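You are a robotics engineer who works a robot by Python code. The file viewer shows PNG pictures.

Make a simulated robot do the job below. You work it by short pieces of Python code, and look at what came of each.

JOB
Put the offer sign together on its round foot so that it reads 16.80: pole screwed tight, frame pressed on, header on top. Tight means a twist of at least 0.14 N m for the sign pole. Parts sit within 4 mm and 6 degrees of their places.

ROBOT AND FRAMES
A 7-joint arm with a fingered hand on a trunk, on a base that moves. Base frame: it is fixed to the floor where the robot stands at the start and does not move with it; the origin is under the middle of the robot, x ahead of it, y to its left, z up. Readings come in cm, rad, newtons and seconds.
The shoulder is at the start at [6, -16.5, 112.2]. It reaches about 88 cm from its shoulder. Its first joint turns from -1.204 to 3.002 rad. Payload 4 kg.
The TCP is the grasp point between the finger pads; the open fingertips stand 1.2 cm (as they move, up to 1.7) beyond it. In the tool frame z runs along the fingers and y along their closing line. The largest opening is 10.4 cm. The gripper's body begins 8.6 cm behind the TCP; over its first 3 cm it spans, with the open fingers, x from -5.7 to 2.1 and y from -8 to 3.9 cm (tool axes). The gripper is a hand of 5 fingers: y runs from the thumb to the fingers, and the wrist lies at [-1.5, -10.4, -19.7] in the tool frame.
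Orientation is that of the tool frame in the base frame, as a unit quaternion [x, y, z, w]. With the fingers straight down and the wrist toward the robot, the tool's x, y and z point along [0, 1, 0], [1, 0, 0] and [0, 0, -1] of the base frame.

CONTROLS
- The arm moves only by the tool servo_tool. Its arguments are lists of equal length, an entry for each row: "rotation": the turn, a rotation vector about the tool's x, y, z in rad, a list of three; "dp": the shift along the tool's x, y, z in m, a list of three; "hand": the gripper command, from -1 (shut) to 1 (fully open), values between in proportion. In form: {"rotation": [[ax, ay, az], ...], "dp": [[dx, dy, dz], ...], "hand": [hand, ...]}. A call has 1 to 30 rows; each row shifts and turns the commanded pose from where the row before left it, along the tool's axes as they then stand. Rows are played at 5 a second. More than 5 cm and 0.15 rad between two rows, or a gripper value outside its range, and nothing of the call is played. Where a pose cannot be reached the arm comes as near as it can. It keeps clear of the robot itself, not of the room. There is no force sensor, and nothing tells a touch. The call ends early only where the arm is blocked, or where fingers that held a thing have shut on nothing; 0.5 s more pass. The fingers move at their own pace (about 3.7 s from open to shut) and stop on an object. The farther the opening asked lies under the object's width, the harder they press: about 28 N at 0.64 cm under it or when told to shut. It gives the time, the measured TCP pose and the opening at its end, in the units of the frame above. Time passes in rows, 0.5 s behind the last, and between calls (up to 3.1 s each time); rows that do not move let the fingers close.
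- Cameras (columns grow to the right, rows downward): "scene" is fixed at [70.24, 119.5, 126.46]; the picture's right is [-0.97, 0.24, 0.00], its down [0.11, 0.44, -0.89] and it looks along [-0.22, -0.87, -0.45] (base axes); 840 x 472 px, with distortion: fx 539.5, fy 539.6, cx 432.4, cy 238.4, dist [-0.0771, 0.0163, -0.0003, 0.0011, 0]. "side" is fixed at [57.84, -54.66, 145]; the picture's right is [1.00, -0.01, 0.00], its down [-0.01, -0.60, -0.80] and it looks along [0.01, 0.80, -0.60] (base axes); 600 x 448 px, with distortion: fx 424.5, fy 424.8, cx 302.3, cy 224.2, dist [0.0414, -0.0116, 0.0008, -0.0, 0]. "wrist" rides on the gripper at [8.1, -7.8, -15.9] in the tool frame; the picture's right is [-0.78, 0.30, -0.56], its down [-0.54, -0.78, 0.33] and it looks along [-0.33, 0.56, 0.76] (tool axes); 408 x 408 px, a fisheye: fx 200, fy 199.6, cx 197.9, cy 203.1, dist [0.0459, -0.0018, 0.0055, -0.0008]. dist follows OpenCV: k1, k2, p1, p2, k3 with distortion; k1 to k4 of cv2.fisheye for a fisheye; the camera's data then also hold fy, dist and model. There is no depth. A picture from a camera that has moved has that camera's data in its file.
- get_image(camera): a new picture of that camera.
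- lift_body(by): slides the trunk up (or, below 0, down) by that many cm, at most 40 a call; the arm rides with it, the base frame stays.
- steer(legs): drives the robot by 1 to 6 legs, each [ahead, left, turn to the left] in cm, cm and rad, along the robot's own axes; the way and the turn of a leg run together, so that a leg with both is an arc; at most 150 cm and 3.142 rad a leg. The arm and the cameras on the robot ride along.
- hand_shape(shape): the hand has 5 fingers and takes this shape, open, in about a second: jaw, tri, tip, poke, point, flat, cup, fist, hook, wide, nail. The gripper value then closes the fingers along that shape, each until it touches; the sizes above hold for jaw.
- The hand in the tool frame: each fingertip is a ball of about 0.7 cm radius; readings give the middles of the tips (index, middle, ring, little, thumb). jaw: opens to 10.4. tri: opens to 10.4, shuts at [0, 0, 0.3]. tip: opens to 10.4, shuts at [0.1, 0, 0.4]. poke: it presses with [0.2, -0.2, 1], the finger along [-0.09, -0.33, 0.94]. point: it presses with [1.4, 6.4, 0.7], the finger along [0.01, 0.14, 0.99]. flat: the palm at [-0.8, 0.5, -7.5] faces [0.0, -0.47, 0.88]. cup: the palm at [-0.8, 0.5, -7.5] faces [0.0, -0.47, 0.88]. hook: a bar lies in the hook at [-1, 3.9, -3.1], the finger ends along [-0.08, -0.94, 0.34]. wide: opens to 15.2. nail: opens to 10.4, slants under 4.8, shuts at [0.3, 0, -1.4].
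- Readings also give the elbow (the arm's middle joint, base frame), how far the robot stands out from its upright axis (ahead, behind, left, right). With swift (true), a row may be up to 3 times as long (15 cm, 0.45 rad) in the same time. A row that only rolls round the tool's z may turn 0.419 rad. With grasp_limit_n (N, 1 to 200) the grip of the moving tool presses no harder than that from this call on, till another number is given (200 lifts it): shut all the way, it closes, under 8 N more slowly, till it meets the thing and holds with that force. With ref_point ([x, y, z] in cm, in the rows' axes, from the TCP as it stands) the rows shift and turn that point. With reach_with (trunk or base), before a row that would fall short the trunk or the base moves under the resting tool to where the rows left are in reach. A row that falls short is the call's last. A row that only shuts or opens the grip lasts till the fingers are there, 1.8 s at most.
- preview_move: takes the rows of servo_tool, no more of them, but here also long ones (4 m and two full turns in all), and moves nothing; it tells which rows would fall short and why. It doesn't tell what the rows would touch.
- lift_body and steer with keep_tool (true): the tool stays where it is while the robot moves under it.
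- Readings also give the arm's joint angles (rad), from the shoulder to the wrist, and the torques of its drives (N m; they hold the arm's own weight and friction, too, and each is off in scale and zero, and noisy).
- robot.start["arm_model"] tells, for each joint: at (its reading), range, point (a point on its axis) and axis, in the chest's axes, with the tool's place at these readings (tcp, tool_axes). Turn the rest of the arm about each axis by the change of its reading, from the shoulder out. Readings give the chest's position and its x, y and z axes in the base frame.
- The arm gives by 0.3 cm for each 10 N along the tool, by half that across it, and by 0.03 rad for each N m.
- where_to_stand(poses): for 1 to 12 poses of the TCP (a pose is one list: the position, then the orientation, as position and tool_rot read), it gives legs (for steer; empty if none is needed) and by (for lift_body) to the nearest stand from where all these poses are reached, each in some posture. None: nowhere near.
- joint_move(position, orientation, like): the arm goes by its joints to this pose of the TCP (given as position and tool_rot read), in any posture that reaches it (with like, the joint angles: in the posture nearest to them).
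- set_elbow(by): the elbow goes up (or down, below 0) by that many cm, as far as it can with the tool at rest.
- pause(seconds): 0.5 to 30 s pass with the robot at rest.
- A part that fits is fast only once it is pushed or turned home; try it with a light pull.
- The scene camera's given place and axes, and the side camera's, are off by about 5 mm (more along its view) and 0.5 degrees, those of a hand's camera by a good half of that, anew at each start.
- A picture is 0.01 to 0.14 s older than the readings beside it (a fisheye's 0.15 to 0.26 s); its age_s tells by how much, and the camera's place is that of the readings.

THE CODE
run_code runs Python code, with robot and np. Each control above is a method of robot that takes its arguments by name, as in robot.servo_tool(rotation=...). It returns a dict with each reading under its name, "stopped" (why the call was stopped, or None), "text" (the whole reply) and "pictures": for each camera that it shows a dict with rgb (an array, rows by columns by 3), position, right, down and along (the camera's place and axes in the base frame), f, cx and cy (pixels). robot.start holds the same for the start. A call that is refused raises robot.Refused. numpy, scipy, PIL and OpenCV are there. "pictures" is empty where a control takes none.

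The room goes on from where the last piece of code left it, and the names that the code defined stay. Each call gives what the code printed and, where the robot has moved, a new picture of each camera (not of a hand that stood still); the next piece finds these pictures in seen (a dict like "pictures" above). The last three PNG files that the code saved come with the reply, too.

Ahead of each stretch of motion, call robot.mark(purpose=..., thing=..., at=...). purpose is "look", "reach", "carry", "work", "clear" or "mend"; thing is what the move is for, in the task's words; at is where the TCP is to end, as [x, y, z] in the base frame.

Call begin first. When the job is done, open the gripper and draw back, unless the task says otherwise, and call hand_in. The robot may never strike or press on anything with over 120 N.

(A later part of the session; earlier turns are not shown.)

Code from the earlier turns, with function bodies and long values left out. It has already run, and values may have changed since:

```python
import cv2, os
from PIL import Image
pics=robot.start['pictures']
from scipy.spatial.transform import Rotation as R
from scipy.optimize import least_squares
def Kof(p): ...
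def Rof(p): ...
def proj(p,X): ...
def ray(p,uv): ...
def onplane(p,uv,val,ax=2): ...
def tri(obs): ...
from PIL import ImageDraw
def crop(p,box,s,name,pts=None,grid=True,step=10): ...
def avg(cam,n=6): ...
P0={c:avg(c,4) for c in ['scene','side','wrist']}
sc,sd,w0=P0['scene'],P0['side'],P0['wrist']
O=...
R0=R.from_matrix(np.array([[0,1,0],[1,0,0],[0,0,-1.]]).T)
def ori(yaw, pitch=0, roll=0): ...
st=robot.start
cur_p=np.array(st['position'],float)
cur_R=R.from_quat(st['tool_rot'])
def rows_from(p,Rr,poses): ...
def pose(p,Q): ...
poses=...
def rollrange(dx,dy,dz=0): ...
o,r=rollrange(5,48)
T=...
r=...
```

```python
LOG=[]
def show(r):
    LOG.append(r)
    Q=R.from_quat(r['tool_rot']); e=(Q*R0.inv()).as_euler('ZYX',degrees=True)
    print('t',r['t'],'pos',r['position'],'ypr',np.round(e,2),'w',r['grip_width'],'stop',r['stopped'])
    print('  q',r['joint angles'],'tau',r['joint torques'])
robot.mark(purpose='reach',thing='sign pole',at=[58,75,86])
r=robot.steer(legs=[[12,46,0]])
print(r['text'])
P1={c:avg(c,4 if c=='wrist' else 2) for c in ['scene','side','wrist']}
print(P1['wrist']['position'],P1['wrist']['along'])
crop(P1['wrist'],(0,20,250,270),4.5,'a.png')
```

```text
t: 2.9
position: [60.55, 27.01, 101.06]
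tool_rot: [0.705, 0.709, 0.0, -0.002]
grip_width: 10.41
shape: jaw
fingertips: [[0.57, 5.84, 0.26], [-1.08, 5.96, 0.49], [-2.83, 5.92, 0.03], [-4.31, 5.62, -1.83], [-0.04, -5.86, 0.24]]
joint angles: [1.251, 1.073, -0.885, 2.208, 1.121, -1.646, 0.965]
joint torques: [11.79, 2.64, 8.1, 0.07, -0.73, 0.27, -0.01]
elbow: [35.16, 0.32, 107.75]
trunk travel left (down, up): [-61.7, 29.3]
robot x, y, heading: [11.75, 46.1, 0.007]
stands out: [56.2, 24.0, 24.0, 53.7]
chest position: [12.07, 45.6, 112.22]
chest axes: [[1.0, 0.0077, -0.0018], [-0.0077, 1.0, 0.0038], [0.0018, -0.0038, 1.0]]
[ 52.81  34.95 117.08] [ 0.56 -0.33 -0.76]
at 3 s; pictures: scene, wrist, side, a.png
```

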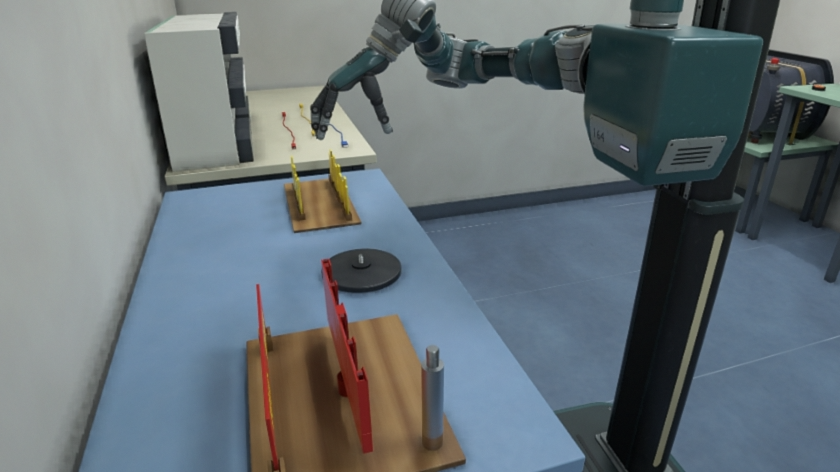

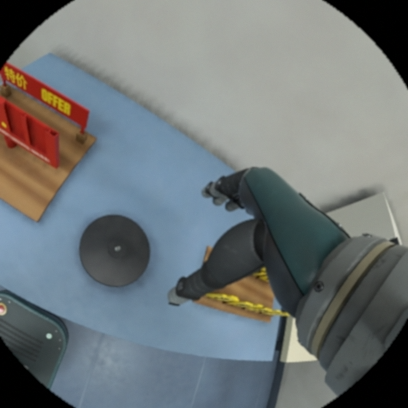

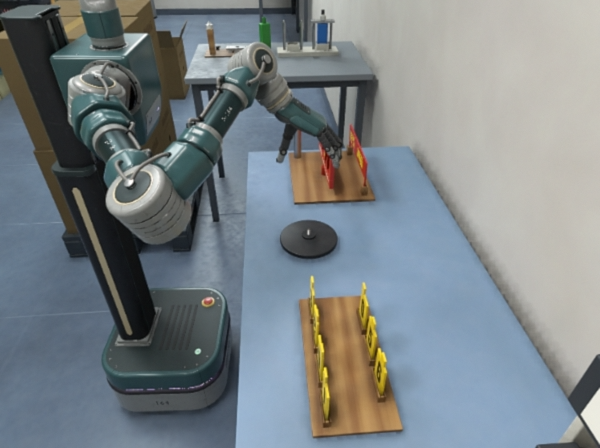

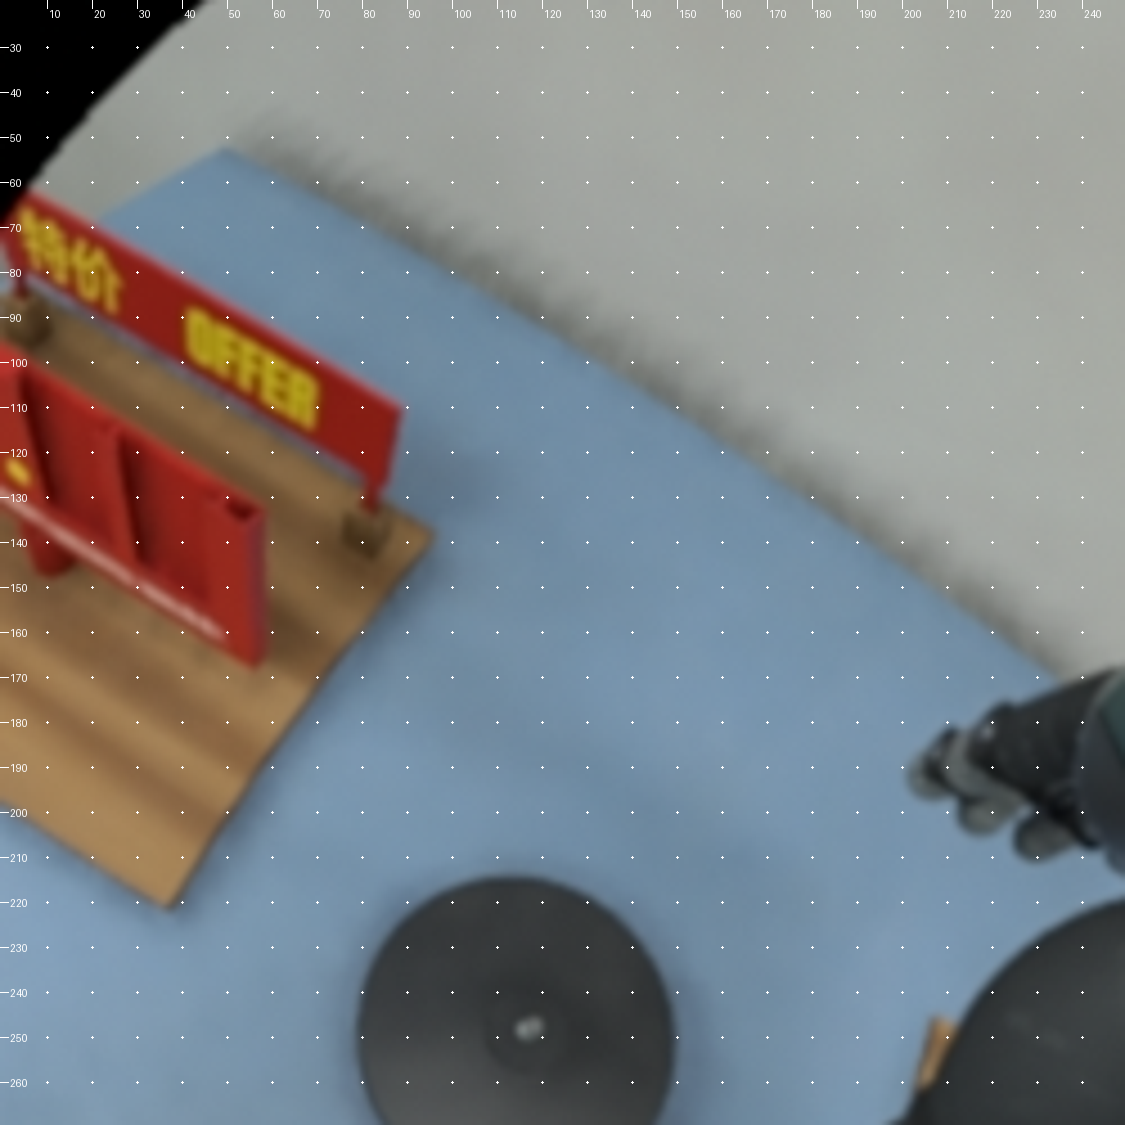

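```python
from scipy.spatial.transform import Slerp
class S: pass
S.p=np.array(r['position'],float); S.R=R.from_quat(r['tool_rot']); S.h=1.0
def hw(w): return float(np.clip(w/10.4*2-1,-1,1))
def seg(p0,Q0,p1,Q1,v=4.0,wv=0.14,n=None):
    p1=np.array(p1,float)
    if n is None: n=int(max(1,np.ceil(np.linalg.norm(p1-p0)/v-1e-6),np.ceil((Q0.inv()*Q1).magnitude()/wv-1e-6)))
    rv=(Q0.inv()*Q1).as_rotvec()
    return [(p0+(p1-p0)*k/n,Q0*R.from_rotvec(rv*k/n)) for k in range(1,n+1)]
def play(poses,hand=None,**kw):
    if hand is None: hand=S.h
    hs=list(hand) if np.ndim(hand) else [hand]*len(poses)
    for i in range(0,len(poses),30):
        ps=poses[i:i+30]
        rot,dp=rows_from(S.p,S.R,ps)
        r=robot.servo_tool(rotation=rot,dp=dp,hand=[float(h) for h in hs[i:i+30]],**kw)
        S.p=np.array(ps[-1][0],float);S.R=ps[-1][1];S.h=hs[i:i+30][-1]; S.r=r
        if r['stopped']: print(r['text']); break
    show(r); print('  cmd',S.p,'err',np.array(r['position'])-S.p,'rot err deg',(R.from_quat(r['tool_rot'])*S.R.inv()).as_rotvec(degrees=True))
    return r
def go(p,Q=None,hand=None,v=4.0,n=None,**kw):
    return play(seg(S.p,S.R,p,Q if Q is not None else S.R,v,n=n),hand,**kw)
def snap(): 
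    P={c:avg(c,5 if c=='wrist' else 2) for c in ['scene','side','wrist']}; P['r']=S.r; return P
P0['r']=robot.start; P1['r']=r
r=robot.hand_shape(shape='tri'); print(r['fingertips'],r['position'])
r=go([57,56,99],ori(35),hand=hw(7))
print(r['fingertips'])
P2=snap()
crop(P2['wrist'],(0,20,300,320),3.8,'a.png')
```

```text
[[0.86, 5.8, 0.25], [-0.86, 5.83, 0.39], [-2.54, -0.7, -5.27], [-3.73, -1.03, -5.68], [0.05, -5.94, 0.15]] [60.6, 27.22, 101.14]
t 5.9 pos [56.84, 56.38, 99.08] ypr [34.97  0.21  0.15] w 7.2 stop None
  q [1.344, 0.346, -1.124, 2.07, 0.995, -1.637, 0.93] tau [14.76, -0.7, 9.21, 1.06, -0.74, 0.26, -0.01]
  cmd [57. 56. 99.] err [-0.16  0.38  0.08] rot err deg [ 0.    0.26 -0.03]
[[0.95, 4.21, 0.37], [-0.91, 4.19, 0.34], [-2.42, -0.72, -5.63], [-3.58, -0.81, -6.17], [-0.05, -4.37, 0.28]]
at 6 s; pictures: scene, wrist, side, a.png
```

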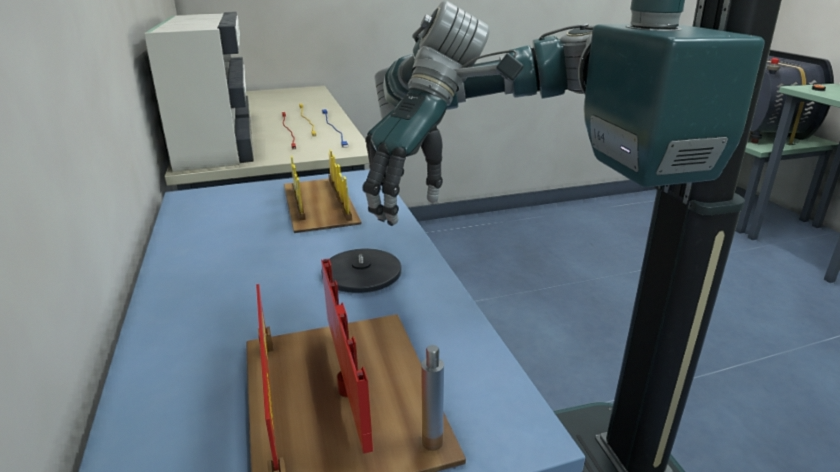

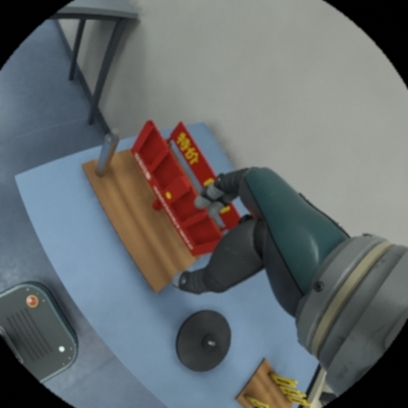

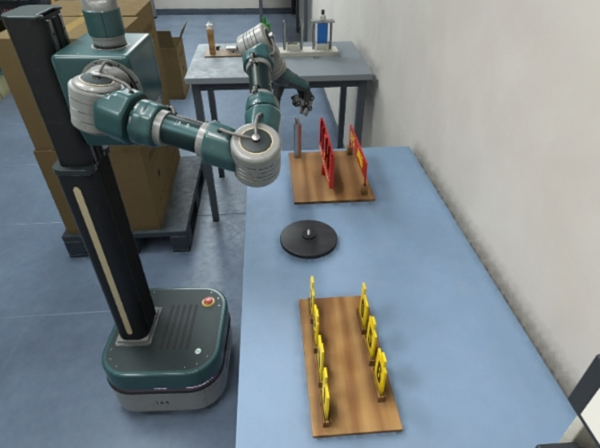

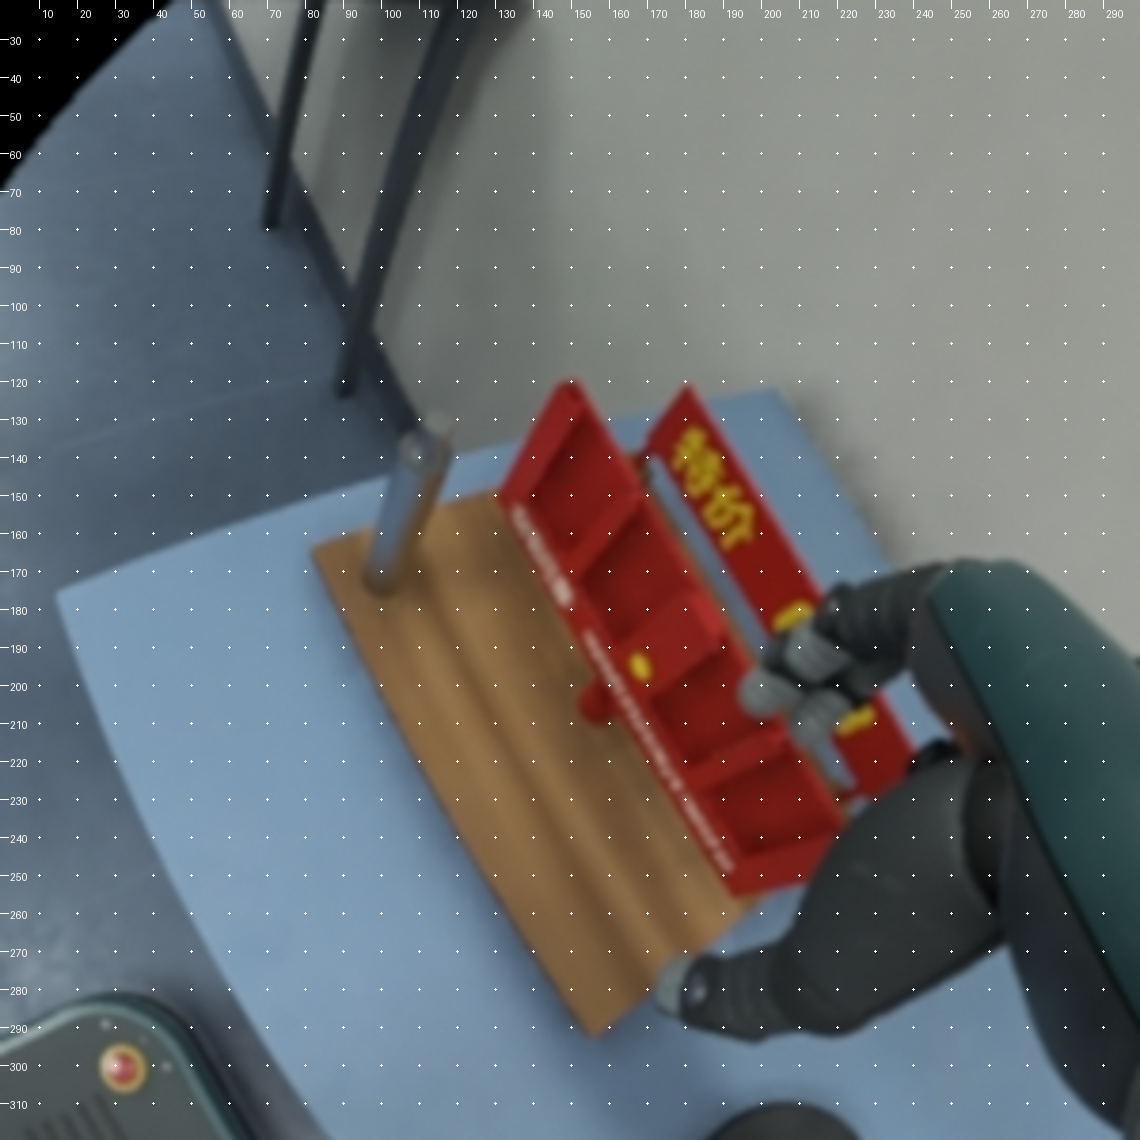

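```python
CH=[(np.array([60.55,27.01,101.06]),R.from_quat(P1['r']['tool_rot']),P1['r']),(S.p.copy(),S.R,S.r)]
crop(P2['wrist'],(140,270,300,408),7,'a.png')
crop(P2['wrist'],(70,105,215,225),8,'b.png')
def mosaic(items,name,half=10,s=12,cols=5):
    # items: (label,pic,(u,v))
    n=len(items); W=(2*half+1)*s
    out=Image.new('RGB',(W*min(cols,n),W*((n+cols-1)//cols)))
    for i,(lab,p,uv) in enumerate(items):
        M=np.array([[1/s,0,uv[0]-(W/2-.5)/s],[0,1/s,uv[1]-(W/2-.5)/s]])
        a=cv2.warpAffine(p['rgb'].astype(np.float32),M,(W,W),flags=cv2.INTER_CUBIC|cv2.WARP_INVERSE_MAP)
        im=Image.fromarray(np.clip(a,0,255).astype(np.uint8)); d=ImageDraw.Draw(im)
        c=W/2; d.line([c-5,c,c+5,c],fill=(0,255,0)); d.line([c,c-5,c,c+5],fill=(0,255,0)); d.text((3,3),'%s %.1f %.1f'%(lab,uv[0],uv[1]),fill='white')
        d.rectangle([0,0,W-1,W-1],outline='black')
        out.paste(im,((i%cols)*W,(i//cols)*W))
    out.save(name)
w1,w2=P1['wrist'],P2['wrist']
mosaic([('tc3 sc',sc,(584,457)),('tc3 sd',sd,(248.5,151.5)),('tc3 w2',w2,(14.3,175.8)),('tc4 sd',sd,(409,146.5)),('tc4 w1',w1,(49.5,52.3)),('tc4 w2',w2,(203.7,122)),('tc1 sc',sc,(381,168.5)),('tc1 w0',w0,(158.5,277.3)),('tc1 w1',w1,(273,360)),('tc2 sc',sc,(164,191.5)),('tc2 w0',w0,(212,123.5)),('rD w1',w1,(269,321)),('rB w1',w1,(207.3,245.5)),('stud w1',w1,(117.7,247.7)),('stud w2',w2,(212,344))],'c.png',half=8)
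```

```text
at 6 s; pictures: a.png, b.png, c.png
```

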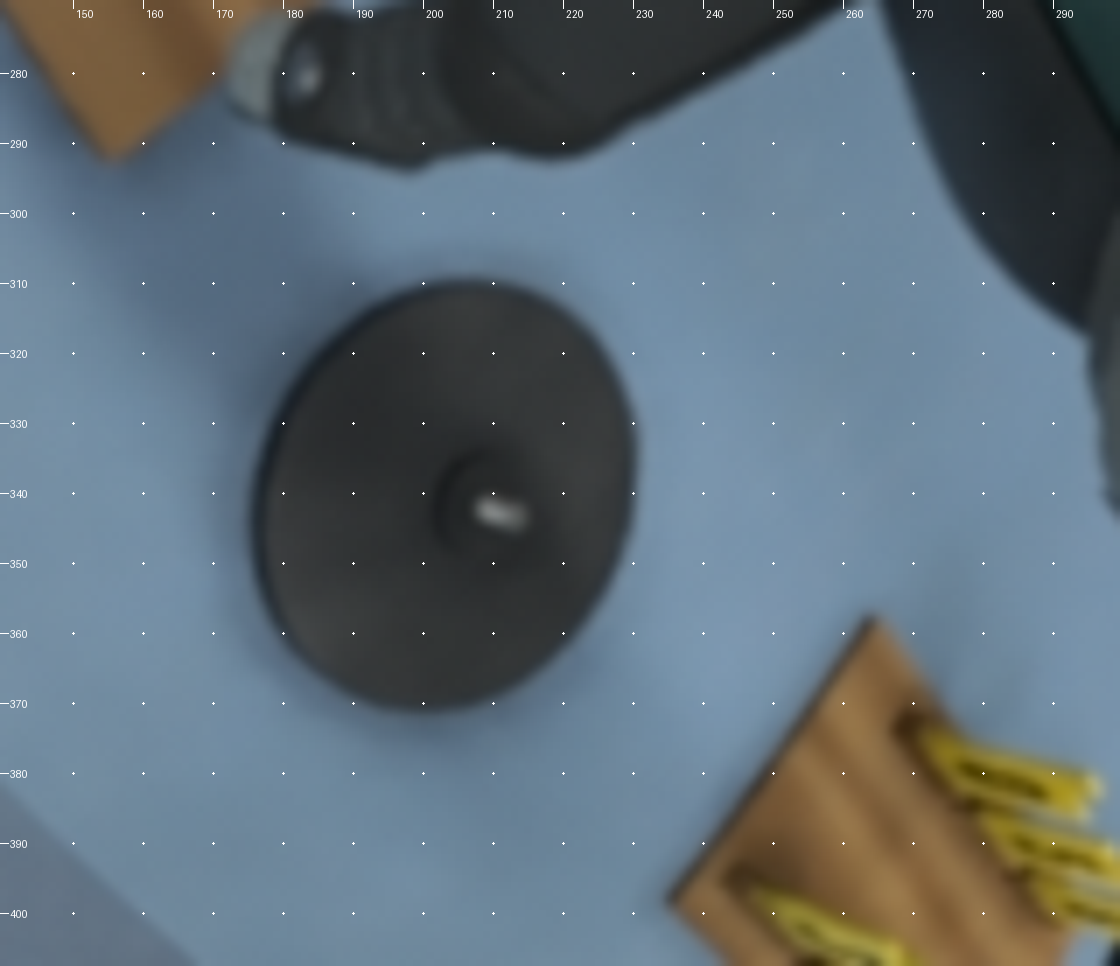

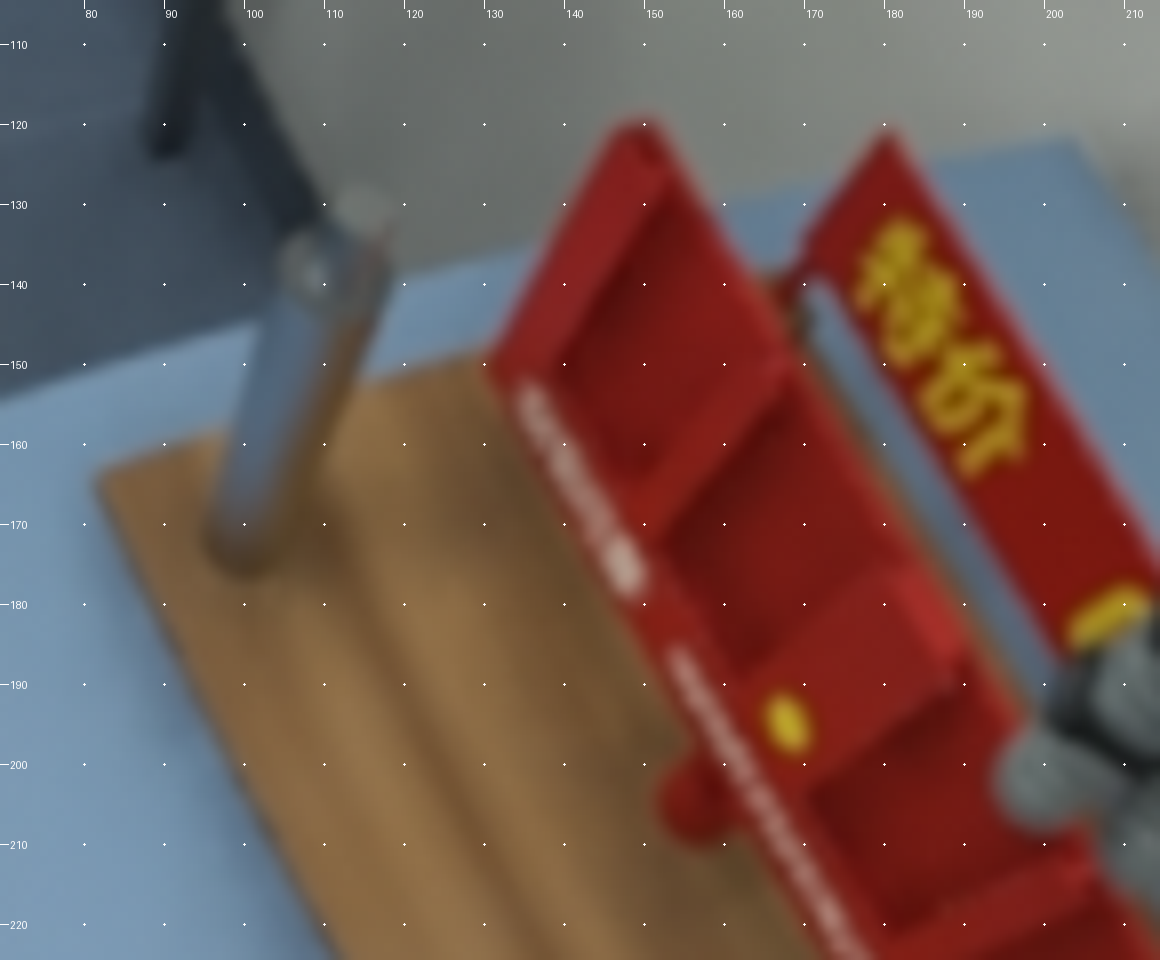

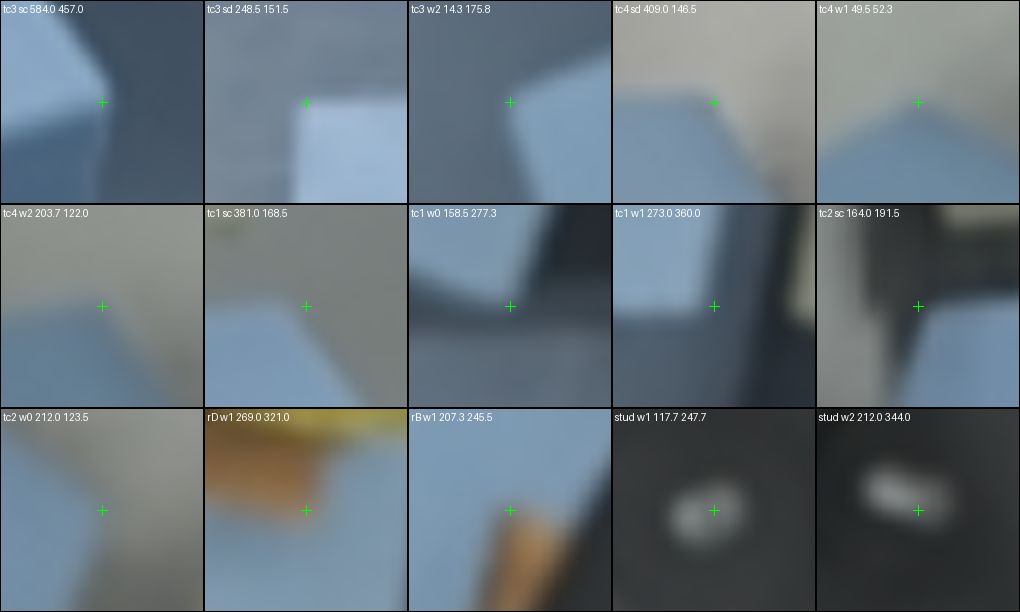

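```python
def toolpose(r): return np.array(r['position'],float),R.from_quat(r['tool_rot'])
for P in (P0,P1,P2):
    p,Q=toolpose(P['r']); w=P['wrist']
    print(np.round(Q.inv().apply(w['position']-p),2),np.round((Q.inv()*R.from_matrix(Rof(w).T)).as_rotvec(),4))
VW={'w0':P0,'w1':P1,'w2':P2}
MP=np.mean([toolpose(P['r'])[1].inv().apply(P['wrist']['position']-toolpose(P['r'])[0]) for P in VW.values()],0)
MR=R.from_rotvec(np.mean([(toolpose(P['r'])[1].inv()*R.from_matrix(Rof(P['wrist']).T)).as_rotvec() for P in VW.values()],0))
OB={
'rA':{'sc':(360.7,221.7),'sd':(298.3,298.8),'w0':(43,152),'w2':(264.5,357.3)},
'rB':{'sc':(293.2,230.2),'w0':(80.3,112.6),'w1':(207.2,245.0),'w2':(235.5,399)},
'rC':{'sc':(283.5,183.5),'sd':(402.3,428.5),'w0':(174.8,170.3)},
'rD':{'sd':(312.3,435.5),'w0':(155,216.5),'w1':(269.8,322.8)},
'bE':{'sc':(396.7,313.7),'sd':(293.7,202),'w1':(36.8,221.5),'w2':(155.8,293.2)},
'bF':{'sc':(246,340.8),'sd':(374.7,199),'w1':(96,138)},
'bG':{'sc':(465.2,459),'sd':(288,152.5),'w2':(81,164)},
'stud':{'sc':(360.2,254.3),'sd':(308,229),'w1':(118.2,247.4),'w2':(212.9,343.4)},
'pole':{'sc':(432,348.5),'sd':(296.6,117.5),'w2':(115,131.3)},
'h0':{'sc':(257.2,283.7),'sd':(366.3,162.5),'w1':(89.3,110)},
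'h1':{'sc':(267.3,418.5),'sd':(350.3,123.5),'w2':(180.5,120.2)},
'f0':{'sc':(325.3,259),'sd':(332.3,156.5)},
'f1':{'sc':(362,379.5),'sd':(321,117.5),'w2':(148.7,119)},
't0':{'sc':(297.2,178),'sd':(363.7,284.5),'w0':(101.7,102.7)},
't3':{'sc':(344.4,177.3),'sd':(311.7,278.5),'w0':(62.8,124.5)},
't8':{'sc':(338,165),'sd':(317,311.5),'w0':(100,146.8)},
't1':{'sc':(330,149.7),'sd':(325.3,372),'w0':(155.2,180.3)},
't6':{'sc':(291.3,156),'sd':(383.7,356.5),'w0':(164,142)},
'tc1':{'sc':(379.7,168.3),'w0':(158.7,277.3),'w1':(271.8,360.6)},
'tc2':{'sc':(164.6,191.7),'w0':(212,123.5)},
'tc3':{'sc':(585,457),'sd':(247.8,151.4),'w2':(14.1,175.6)},
'tc4':{'sd':(408.2,145.7),'w1':(49.5,52.2),'w2':(203.7,121.3)},
}
TOOLOB=[('w2','w',np.array(P2['r']['fingertips'][0]),(200,202.3),1.0)]
PLANES=[['rA','rB','rC','rD'],['bE','bF','bG'],['tc1','tc2','tc3','tc4'],['t0','t3','t8','t1','t6'],['h0','h1'],['f0','f1']]
def setcam(p,pos,Rc):
    q=dict(p); M=Rc.as_matrix(); q['position']=np.array(pos); q['right'],q['down'],q['along']=M[:,0],M[:,1],M[:,2]; return q
def fixcam(p,x,raw):
    Rc=R.from_matrix(Rof(raw).T); return setcam(p,raw['position']+Rc.apply(x[:3]),Rc*R.from_rotvec(np.radians(x[3:6])))
def wcam(p,tp,tQ,x):
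    return setcam(p,tp+tQ.apply(MP+MR.apply(x[:3])),tQ*MR*R.from_rotvec(np.radians(x[3:6])))
def vpose(P,x=np.zeros(6)):
    p,Q=P.get('pose') or toolpose(P['r']); return p+x[:3],R.from_rotvec(np.radians(x[3:]))*Q
def BA(verbose=True):
    vn=list(VW); pn=list(OB)
    def cams(x):
        C={'sc':fixcam(sc,x[0:6],sc),'sd':fixcam(sd,x[6:12],sd)};TP={}
        for i,v in enumerate(vn):
            TP[v]=vpose(VW[v],x[18+6*i:24+6*i]); C[v]=wcam(VW[v]['wrist'],*TP[v],x[12:18])
        return C,TP
    n0=18+6*len(vn); C,_=cams(np.zeros(n0))
    X0=np.array([tri([(C[c],uv) for c,uv in OB[k].items()])[0] for k in pn])
    idx={c:[i for i,k in enumerate(pn) if c in OB[k]] for c in C}
    def res(x):
        C,TP=cams(x); X=x[n0:].reshape(-1,3); out=[]
        for c in C:
            if idx[c]: out.append(((proj(C[c],X[idx[c]])-np.array([OB[pn[i]][c] for i in idx[c]]))/0.4).ravel())
        for v,c,pt,uv,sg in TOOLOB:
            out.append((proj(C[v if c=='w' else c],TP[v][0]+TP[v][1].apply(pt))[0]-uv)/sg)
        out+= [x[0:6]/[.5,.5,1,.5,.5,.5],x[6:12]/[.5,.5,1,.5,.5,.5],x[12:18]/[.3,.3,.5,.3,.3,.3]]
        for i,v in enumerate(vn): out.append(x[18+6*i:24+6*i]/np.array([.1,.1,.1,.2,.2,.2])/VW[v].get('sig',1))
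        for pl in PLANES:
            z=np.array([X[pn.index(k),2] for k in pl]); out.append((z-z.mean())/0.03)
        return np.concatenate(out)
    s=least_squares(res,np.r_[np.zeros(n0),X0.ravel()],loss='soft_l1',f_scale=2)
    x=s.x; C,TP=cams(x); X=dict(zip(pn,x[n0:].reshape(-1,3)))
    sig=np.sqrt(np.diag(np.linalg.inv(s.jac.T@s.jac)))
    S.cal=x[:18].copy(); S.C=C; S.X=X; S.TP=TP
    print('cost',s.cost,'n',len(s.fun)-len(x)); print(x[:n0].reshape(-1,6)); print('sig',sig[:18])
    if verbose:
        for i,k in enumerate(pn): print(k,X[k],sig[n0+3*i:n0+3*i+3],{c:np.round(proj(C[c],X[k])[0]-uv,1).tolist() for c,uv in OB[k].items() if np.abs(proj(C[c],X[k])[0]-uv).max()>0.6})
    for v,c,pt,uv,sg in TOOLOB: print(v,c,proj(C[v if c=='w' else c],TP[v][0]+TP[v][1].apply(pt))[0]-uv,end='; ')
BA()
def cal(P,c,pose=None):
    if c=='scene': return fixcam(P[c],S.cal[0:6],sc)
    if c=='side': return fixcam(P[c],S.cal[6:12],sd)
    return wcam(P[c],*(pose or vpose(P)),S.cal[12:18])
def tips(P,pose=None):
    p,Q=pose or vpose(P); return p+Q.apply(np.array(P['r']['fingertips']))
it=[]
for nm,P in (('w1',P1),('w2',P2)):
    for c in ('scene','side','wrist'):
        C=cal(P,c,S.TP[nm])
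        for j in (0,1,4): it.append((nm+c+str(j),C,proj(C,tips(P,S.TP[nm])[j])[0]))
mosaic(it,'a.png',half=12,s=8,cols=6)
```

```text
[  8.05  -7.9  -16.03] [-0.67  0.67  2.51]
[  8.03  -7.74 -15.98] [-0.67  0.67  2.5 ]
[  8.12  -7.88 -15.79] [-0.68  0.67  2.51]
cost 717.8858549366327 n 92
[[ 0.56  0.11 -0.98  0.15  0.18 -0.21]
 [ 0.1  -0.14 -0.44 -0.02  0.32 -0.06]
 [-0.11  0.01 -0.81 -0.04 -0.34  0.01]
 [-0.05 -0.02  0.04  0.02  0.04  0.1 ]
 [ 0.05  0.18 -0.03  0.31 -0.19  0.33]
 [ 0.01 -0.15 -0.02 -0.35  0.07 -0.53]]
sig [0.31 0.29 0.39 0.09 0.12 0.11 0.3  0.31 0.35 0.11 0.13 0.15 0.12 0.12
 0.32 0.17 0.18 0.16]
rA [58.44 10.1  75.7 ] [0.24 0.19 0.33] {'w2': [-29.4, 40.3]}
rB [73.2  11.08 75.7 ] [0.27 0.2  0.33] {'w2': [28.6, -42.2]}
rC [ 75.33 -18.83  75.7 ] [0.29 0.23 0.33] {}
rD [ 60.38 -19.84  75.71] [0.25 0.23 0.33] {'w1': [-0.2, -0.7]}
bE [57.29 47.72 75.83] [0.24 0.17 0.33] {}
bF [81.25 49.52 75.82] [0.29 0.2  0.32] {}
bG [55.18 78.84 75.82] [0.26 0.23 0.33] {}
stud [61.02 31.25 78.77] [0.24 0.17 0.32] {}
pole [58.41 75.58 90.2 ] [0.25 0.21 0.29] {}
h0 [78.   51.29 86.77] [0.28 0.2  0.3 ] {'w1': [-0.9, 0.1]}
h1 [76.13 78.38 86.78] [0.29 0.24 0.3 ] {}
f0 [68.08 50.85 89.24] [0.26 0.22 0.3 ] {}
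f1 [66.31 77.68 89.26] [0.27 0.23 0.3 ] {}
t0 [71.26  4.75 85.28] [0.26 0.19 0.31] {}
t3 [61.05  6.61 85.27] [0.24 0.18 0.31] {}
t8 [61.69 -2.05 85.27] [0.24 0.18 0.31] {}
t1 [ 62.5  -14.58  85.27] [0.24 0.2  0.31] {}
t6 [ 72.34 -11.79  85.27] [0.27 0.21 0.31] {}
tc1 [ 48.18 -26.77  74.91] [0.24 0.25 0.34] {}
tc2 [106.26 -22.73  74.91] [0.38 0.34 0.34] {}
tc3 [40.93 81.44 74.91] [0.25 0.24 0.33] {}
tc4 [98.98 85.37 74.91] [0.4  0.36 0.34] {}
w2 w [ 0.1  -0.52];
at 6 s; pictures: a.png
```

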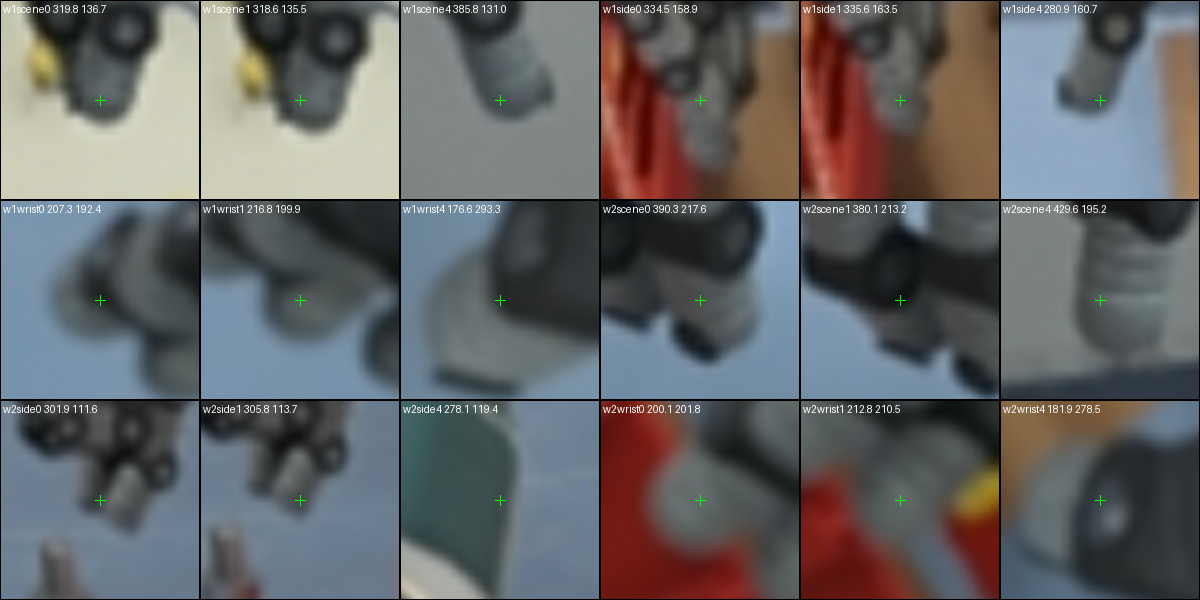

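```python
OB['rA']['w2'],OB['rB']['w2']=OB['rB']['w2'],OB['rA']['w2']
Rw=lambda P:R.from_matrix(Rof(P['wrist']).T)
print((Rw(P1)*Rw(P0).inv()).as_rotvec(degrees=True),(Rw(P2)*Rw(P1).inv()).as_rotvec(degrees=True))
print((toolpose(P1['r'])[1]*toolpose(P0['r'])[1].inv()).as_rotvec(degrees=True),(toolpose(P2['r'])[1]*toolpose(P1['r'])[1].inv()).as_rotvec(degrees=True))
print(pics['wrist']['position'],P0['wrist']['position'],seen['wrist']['position'],P2['wrist']['position'])
MP=np.array([8.08,-7.82,-15.92])
def campose(P):
    Q=Rw(P)*MR.inv(); return P['wrist']['position']-Q.apply(MP),Q
def fused(P):
    a,A=toolpose(P['r']); b,B=campose(P); return (a+b)/2,A*R.from_rotvec((A.inv()*B).as_rotvec()/2)
for P in (P0,P1,P2):
    b,B=campose(P); print(b,(B*R0.inv()).as_euler('ZYX',degrees=True),P['r']['position']); P['pose']=fused(P); P['sig']=0.7
ft=lambda P,j:np.array(P['r']['fingertips'][j])
TOOLOB+=[('w1','sc',ft(P1,0),(320.3,136.3),0.7),('w1','sc',ft(P1,4),(387,130.3),0.7),('w2','sc',ft(P2,0),(392,220),0.8),('w2','sc',ft(P2,4),(432.2,198),0.8),('w1','sd',ft(P1,4),(279.8,159.7),0.7),('w1','w',ft(P1,0),(206.5,191.6),1),('w1','w',ft(P1,1),(217.5,199.7),1)]
BA()
```

```text
[ 0.1  -0.02  0.5 ] [-0.09  0.04 34.49]
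[0.16 0.16 0.49] [-0.03  0.04 34.65]
[ 40.76 -11.03 117.18] [ 40.76 -11.03 117.18] [ 45.8   58.52 114.92] [ 45.8   58.52 114.92]
[ 48.53 -19.11 101.24] [-0.11  0.11  0.06] [48.64, -19.1, 101.15]
[ 60.66  26.97 101.12] [0.38 0.1  0.16] [60.55, 27.01, 101.06]
[56.78 56.36 98.97] [34.87  0.16  0.09] [56.84, 56.38, 99.08]
cost 44.827749639833534 n 106
[[ 0.37  0.04 -1.01  0.14  0.22 -0.25]
 [ 0.17 -0.03 -0.56  0.    0.34 -0.04]
 [ 0.02  0.1  -0.73  0.05 -0.36  0.02]
 [-0.02 -0.02  0.02  0.    0.01  0.04]
 [ 0.01  0.25  0.03  0.3  -0.11  0.24]
 [ 0.01 -0.15 -0.06 -0.24  0.01 -0.44]]
sig [0.18 0.15 0.32 0.09 0.11 0.11 0.22 0.2  0.29 0.1  0.12 0.14 0.09 0.08
 0.1  0.14 0.16 0.13]
rA [58.44  9.95 75.71] [0.1  0.14 0.13] {}
rB [73.38 11.01 75.7 ] [0.12 0.15 0.13] {}
rC [ 75.41 -18.96  75.71] [0.15 0.16 0.13] {}
rD [ 60.45 -19.97  75.71] [0.13 0.15 0.13] {'w1': [-0.2, -0.7]}
bE [57.4  47.69 75.85] [0.1  0.14 0.12] {}
bF [81.38 49.45 75.84] [0.13 0.17 0.12] {}
bG [55.29 78.77 75.84] [0.12 0.19 0.13] {}
stud [61.13 31.2  78.75] [0.09 0.13 0.13] {}
pole [58.51 75.46 90.19] [0.11 0.18 0.11] {}
h0 [78.13 51.22 86.79] [0.12 0.17 0.11] {'w1': [-0.9, 0.1]}
h1 [76.26 78.32 86.79] [0.13 0.19 0.11] {}
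f0 [68.21 50.74 89.24] [0.1  0.19 0.11] {}
f1 [66.43 77.59 89.27] [0.11 0.19 0.11] {}
t0 [71.36  4.63 85.28] [0.12 0.14 0.11] {}
t3 [61.14  6.5  85.27] [0.1  0.13 0.11] {}
t8 [61.78 -2.18 85.27] [0.11 0.13 0.11] {}
t1 [ 62.58 -14.71  85.26] [0.12 0.13 0.11] {}
t6 [ 72.43 -11.91  85.26] [0.13 0.14 0.11] {}
tc1 [ 48.25 -26.89  74.91] [0.13 0.17 0.14] {}
tc2 [106.36 -22.82  74.9 ] [0.24 0.27 0.14] {}
tc3 [41.02 81.36 74.9 ] [0.14 0.2  0.14] {}
tc4 [99.17 85.41 74.91] [0.24 0.3  0.14] {}
w2 w [-0.97 -0.83]; w1 sc [0.23 0.19]; w1 sc [-0.48  0.55]; w2 sc [-0.35 -1.36]; w2 sc [-1.4  -1.63]; w1 sd [0.75 0.26]; w1 w [-0.23  0.48]; w1 w [-1.57 -0.04];
at 6 s; pictures: none, as the robot has not moved
```

```python
def snap():
    P={c:avg(c,5 if c=='wrist' else 2) for c in ['scene','side','wrist']}; P['r']=S.r
    P['pose']=fused(P); P['sig']=0.7; P['cmd']=(S.p.copy(),S.R); SN.append(P)
    p,Q=P['pose']; print('  fused',p,'-cmd',p-S.p,(Q*S.R.inv()).as_rotvec(degrees=True))
    return P
P2['cmd']=(S.p.copy(),S.R); SN=[P2]
r=go([58.6,75.1,93],ori(90),hand=hw(5.2))
print(r['fingertips'])
P3=snap()
C=cal(P3,'wrist'); print({k:np.round(proj(C,v)[0],1).tolist() for k,v in S.X.items() if k in('pole','bE','bG','bF','f1','h1','tc3','tc4','stud','f0')})
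crop(C,(90,150,330,408),4.5,'a.png',pts=np.array(list(S.X.values())))
crop(cal(P3,'scene'),(380,270,480,385),8,'b.png',pts=tips(P3))
```

```text
t 8.0 pos [58.64, 75.44, 92.85] ypr [89.77  0.23 -0.23] w 5.25 stop None
  q [1.37, -0.096, -1.292, 1.304, 1.431, -1.169, -0.236] tau [16.46, -1.91, 9.55, 2.08, 0.17, 0.54, -0.05]
  cmd [58.6 75.1 93. ] err [ 0.04  0.34 -0.15] rot err deg [-0.23 -0.23 -0.23]
[[0.96, 3.33, 0.44], [-0.86, 3.28, 0.41], [-2.42, -0.72, -5.63], [-3.58, -0.81, -6.17], [0.03, -3.43, 0.24]]
  fused [58.7  75.49 92.93] -cmd [ 0.1   0.39 -0.07] [-0.17 -0.22 -0.15]
{'bE': [70.5, 404.3], 'bF': [198.7, 414.5], 'bG': [132.9, 230.1], 'stud': [69.2, 493.9], 'pole': [181.1, 241.7], 'h1': [261.3, 276.7], 'f0': [178.5, 453.3], 'f1': [230.4, 255.8], 'tc3': [72.1, 177.0], 'tc4': [281.0, 282.9]}
at 8 s; pictures: scene, wrist, side, a.png, b.png
```

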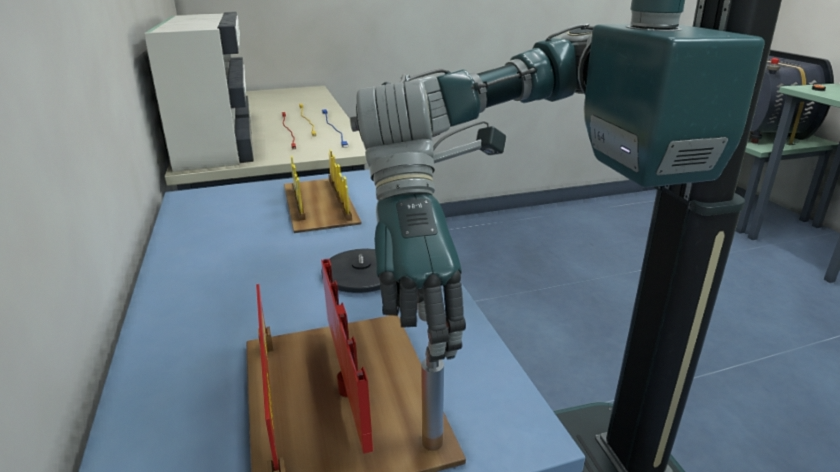

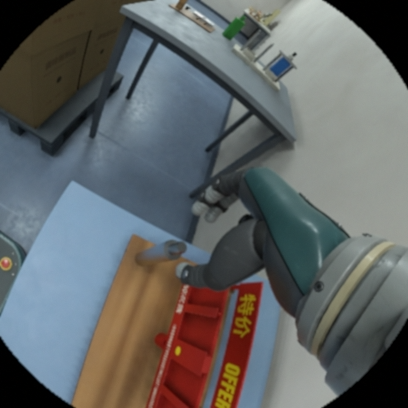

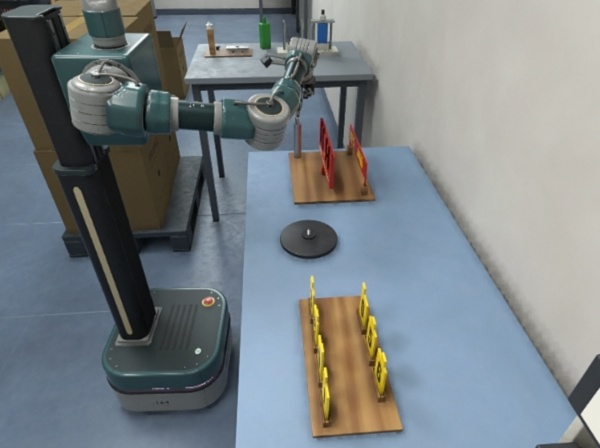

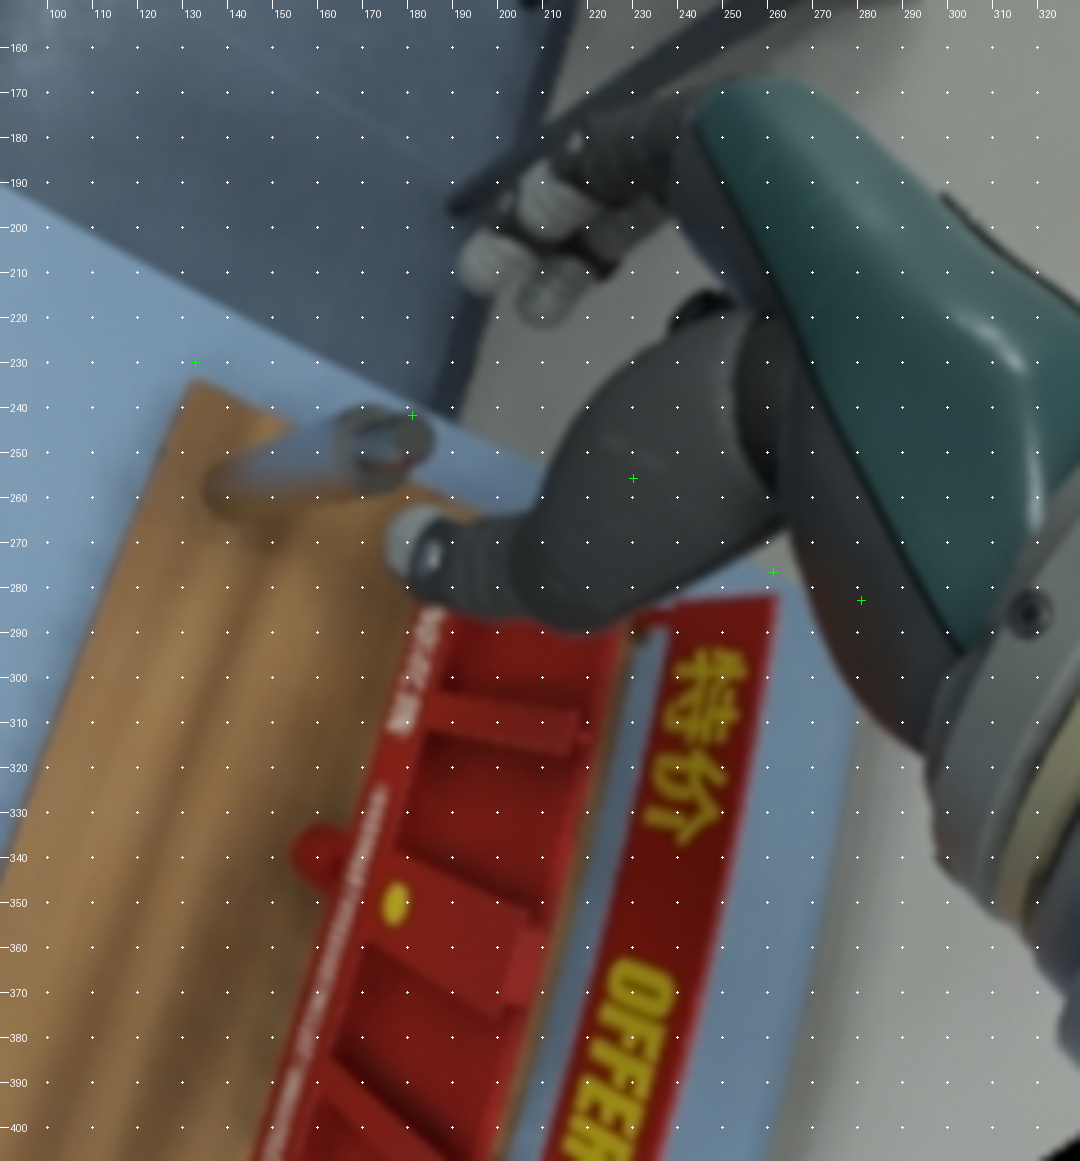

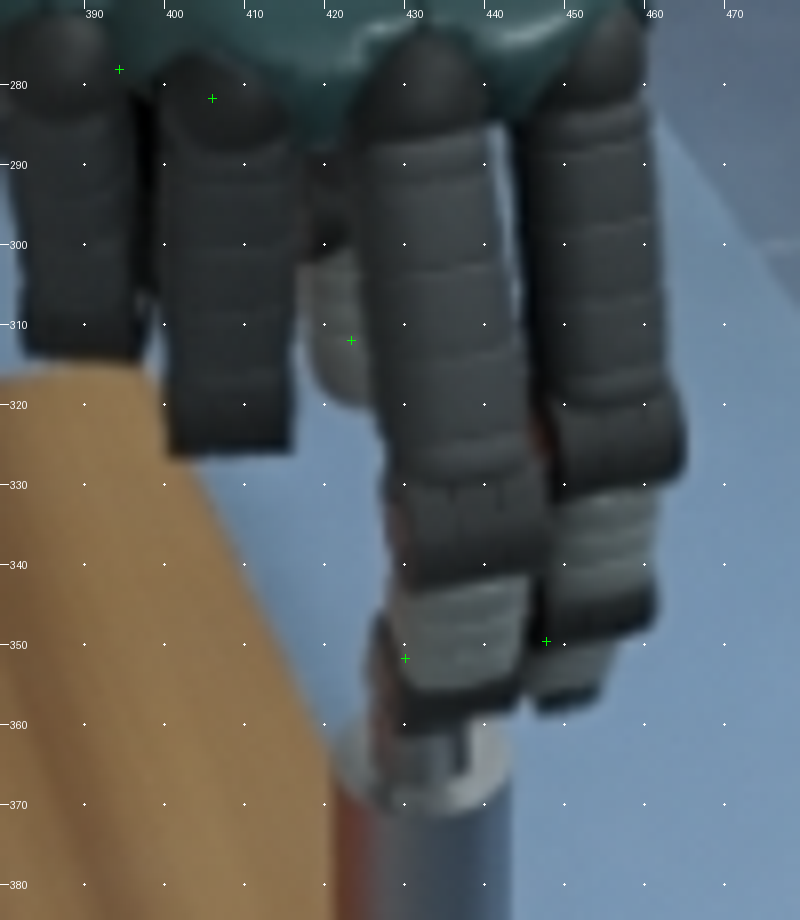

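```python
AM=robot.start['arm_model']
def fk(q):
    Rm=R.identity(); t=np.zeros(3); ax=[];pt=[]
    for i in range(7):
        a=Rm.apply(AM['axis'][i]); a/=np.linalg.norm(a); c=Rm.apply(AM['point'][i])+t
        ax.append(a);pt.append(c)
        D=R.from_rotvec(a*(q[i]-AM['at'][i])); Rm=D*Rm; t=D.apply(t-c)+c
    return Rm.apply(AM['tcp'])+t,Rm*R.from_matrix(np.array(AM['tool_axes']).T),np.array(ax),np.array(pt)
def jac(q):
    p,Q,ax,pt=fk(q); return np.vstack([np.cross(ax,p-pt).T,ax.T])
def kin(P,d):
    if 'J' not in P:
        J=jac(P['r']['joint angles']); J[:3]*=np.pi/180; P['J']=J
    return P['J']@d
NK=7
def BA(verbose=True,sk=0.3):
    vn=list(VW); pn=list(OB); b=18+NK
    def cams(x):
        C={'sc':fixcam(sc,x[0:6],sc),'sd':fixcam(sd,x[6:12],sd)};TP={}
        for i,v in enumerate(vn):
            TP[v]=vpose(VW[v],x[b+6*i:b+6+6*i]+kin(VW[v],x[18:b])); C[v]=wcam(VW[v]['wrist'],*TP[v],x[12:18])
        return C,TP
    n0=b+6*len(vn); x0=np.zeros(n0); x0[:len(S.cal)]=S.cal; C,_=cams(x0)
    X0=np.array([tri([(C[c],uv) for c,uv in OB[k].items()])[0] for k in pn])
    idx={c:[i for i,k in enumerate(pn) if c in OB[k]] for c in C}
    def res(x):
        C,TP=cams(x); X=x[n0:].reshape(-1,3); out=[]
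        for c in C:
            if idx[c]: out.append(((proj(C[c],X[idx[c]])-np.array([OB[pn[i]][c] for i in idx[c]]))/0.4).ravel())
        for v,c,pt,uv,sg in TOOLOB:
            out.append((proj(C[v if c=='w' else c],TP[v][0]+TP[v][1].apply(pt))[0]-uv)/sg)
        out+= [x[0:6]/[.5,.5,1,.5,.5,.5],x[6:12]/[.5,.5,1,.5,.5,.5],x[12:18]/[.3,.3,.5,.3,.3,.3],x[18:b]/sk]
        for i,v in enumerate(vn): out.append(x[b+6*i:b+6+6*i]/np.array([.1,.1,.1,.2,.2,.2])/VW[v].get('sig',1))
        for pl in PLANES:
            z=np.array([X[pn.index(k),2] for k in pl]); out.append((z-z.mean())/0.03)
        return np.concatenate(out)
    s=least_squares(res,np.r_[x0,X0.ravel()],loss='soft_l1',f_scale=2,max_nfev=15)
    x=s.x; C,TP=cams(x); X=dict(zip(pn,x[n0:].reshape(-1,3)))
    sig=np.sqrt(np.diag(np.linalg.inv(s.jac.T@s.jac)))
    S.cal=x[:b].copy(); S.C=C; S.X=X; S.TP=TP
    print('cost',s.cost,'n',len(s.fun)-len(x)); print(x[:18].reshape(-1,6),x[18:b]);print(x[b:n0].reshape(-1,6)); print('sig',sig[12:b])
    for v in vn: print(v,TP[v][0],'true-read',TP[v][0]-VW[v]['pose'][0],(TP[v][1]*VW[v]['pose'][1].inv()).as_rotvec(degrees=True))
    if verbose:
        for i,k in enumerate(pn): print(k,X[k],{c:np.round(proj(C[c],X[k])[0]-uv,1).tolist() for c,uv in OB[k].items() if np.abs(proj(C[c],X[k])[0]-uv).max()>0.7})
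    for v,c,pt,uv,sg in TOOLOB: print(v,c,proj(C[v if c=='w' else c],TP[v][0]+TP[v][1].apply(pt))[0]-uv,end='; ')
VW['w3']=P3; w3=P3['wrist']
OB['bG']['w3']=(132.7,233.2); OB['pole']['w3']=(180.3,247.0); OB['h1']['w3']=(262.2,281.4); OB['tc3']['w3']=(72.3,180.5)
OB['dot']={'w1':(3.5,124.3),'w2':(167.9,195),'w3':(177.2,350.4),'sd':(323.5,154)}
TOOLOB+=[('w3','sc',ft(P3,0),(449.8,352),1.2),('w3','sc',ft(P3,4),(425,313.5),1.2),('w3','w',ft(P3,0),(198,208.5),0.7),('w3','w',ft(P3,1),(210.4,216.2),0.7)]
P0['sig']=3
BA()
mosaic([(k,w3,OB[k]['w3']) for k in OB if 'w3' in OB[k]],'a.png',half=9)
```

```text
cost 55.07487659223736 n 127
[[ 0.31 -0.27 -0.27  0.12  0.29 -0.21]
 [-0.06 -0.16 -0.26 -0.04  0.36  0.06]
 [-0.07  0.15 -0.48  0.23 -0.29  0.11]] [ 0.21  0.01  0.13  0.14  0.44 -0.43  0.13]
[[-0.09 -0.07  0.17  0.11  0.03  0.13]
 [-0.    0.1   0.04  0.16 -0.11  0.16]
 [ 0.02 -0.46 -0.04 -0.22 -0.03 -0.52]
 [-0.01  0.06 -0.01  0.03  0.08  0.1 ]]
sig [0.09 0.09 0.09 0.21 0.19 0.23 0.22 0.19 0.23 0.24 0.24 0.22 0.24]
w0 [ 48.3  -19.17 101.49] true-read [-0.29 -0.07  0.3 ] [0.1  0.27 0.09]
w1 [ 60.4   27.1  101.26] true-read [-0.2   0.11  0.16] [0.16 0.14 0.12]
w2 [56.68 55.78 99.1 ] true-read [-0.13 -0.58  0.08] [-0.45  0.16 -0.56]
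w3 [58.49 75.48 93.14] true-read [-0.21 -0.01  0.21] [-0.14  0.43  0.25]
rA [58.22  9.9  75.94] {}
rB [73.07 10.96 75.94] {}
rC [ 75.06 -18.9   75.94] {}
rD [ 60.18 -19.88  75.94] {}
bE [57.25 47.38 76.08] {}
bF [81.07 49.08 76.07] {}
bG [55.18 78.26 76.07] {}
stud [60.94 31.02 78.97] {}
pole [58.38 74.93 90.31] {}
h0 [77.86 50.83 86.93] {'w1': [-0.7, 0.1]}
h1 [76.05 77.72 86.93] {}
f0 [67.99 50.36 89.38] {}
f1 [66.27 77.03 89.4 ] {}
t0 [71.07  4.58 85.46] {}
t3 [60.9   6.45 85.45] {}
t8 [61.53 -2.19 85.45] {}
t1 [ 62.32 -14.66  85.44] {}
t6 [ 72.12 -11.89  85.44] {}
tc1 [ 48.05 -26.79  75.13] {}
tc2 [105.8  -22.71  75.12] {}
tc3 [41.04 80.84 75.13] {}
tc4 [98.74 84.69 75.13] {}
dot [66.54 63.52 83.22] {}
w2 w [-0.31 -0.7 ]; w1 sc [0.06 0.15]; w1 sc [-0.2   0.18]; w2 sc [-0.53 -1.69]; w2 sc [-1.32 -2.31]; w1 sd [ 0.48 -0.05]; w1 w [0.44 0.53]; w1 w [-0.82  0.09]; w3 sc [0.53 0.06]; w3 sc [0.11 0.18]; w3 w [-1.14 -0.43]; w3 w [-0.68  0.78];
at 8 s; pictures: a.png
```

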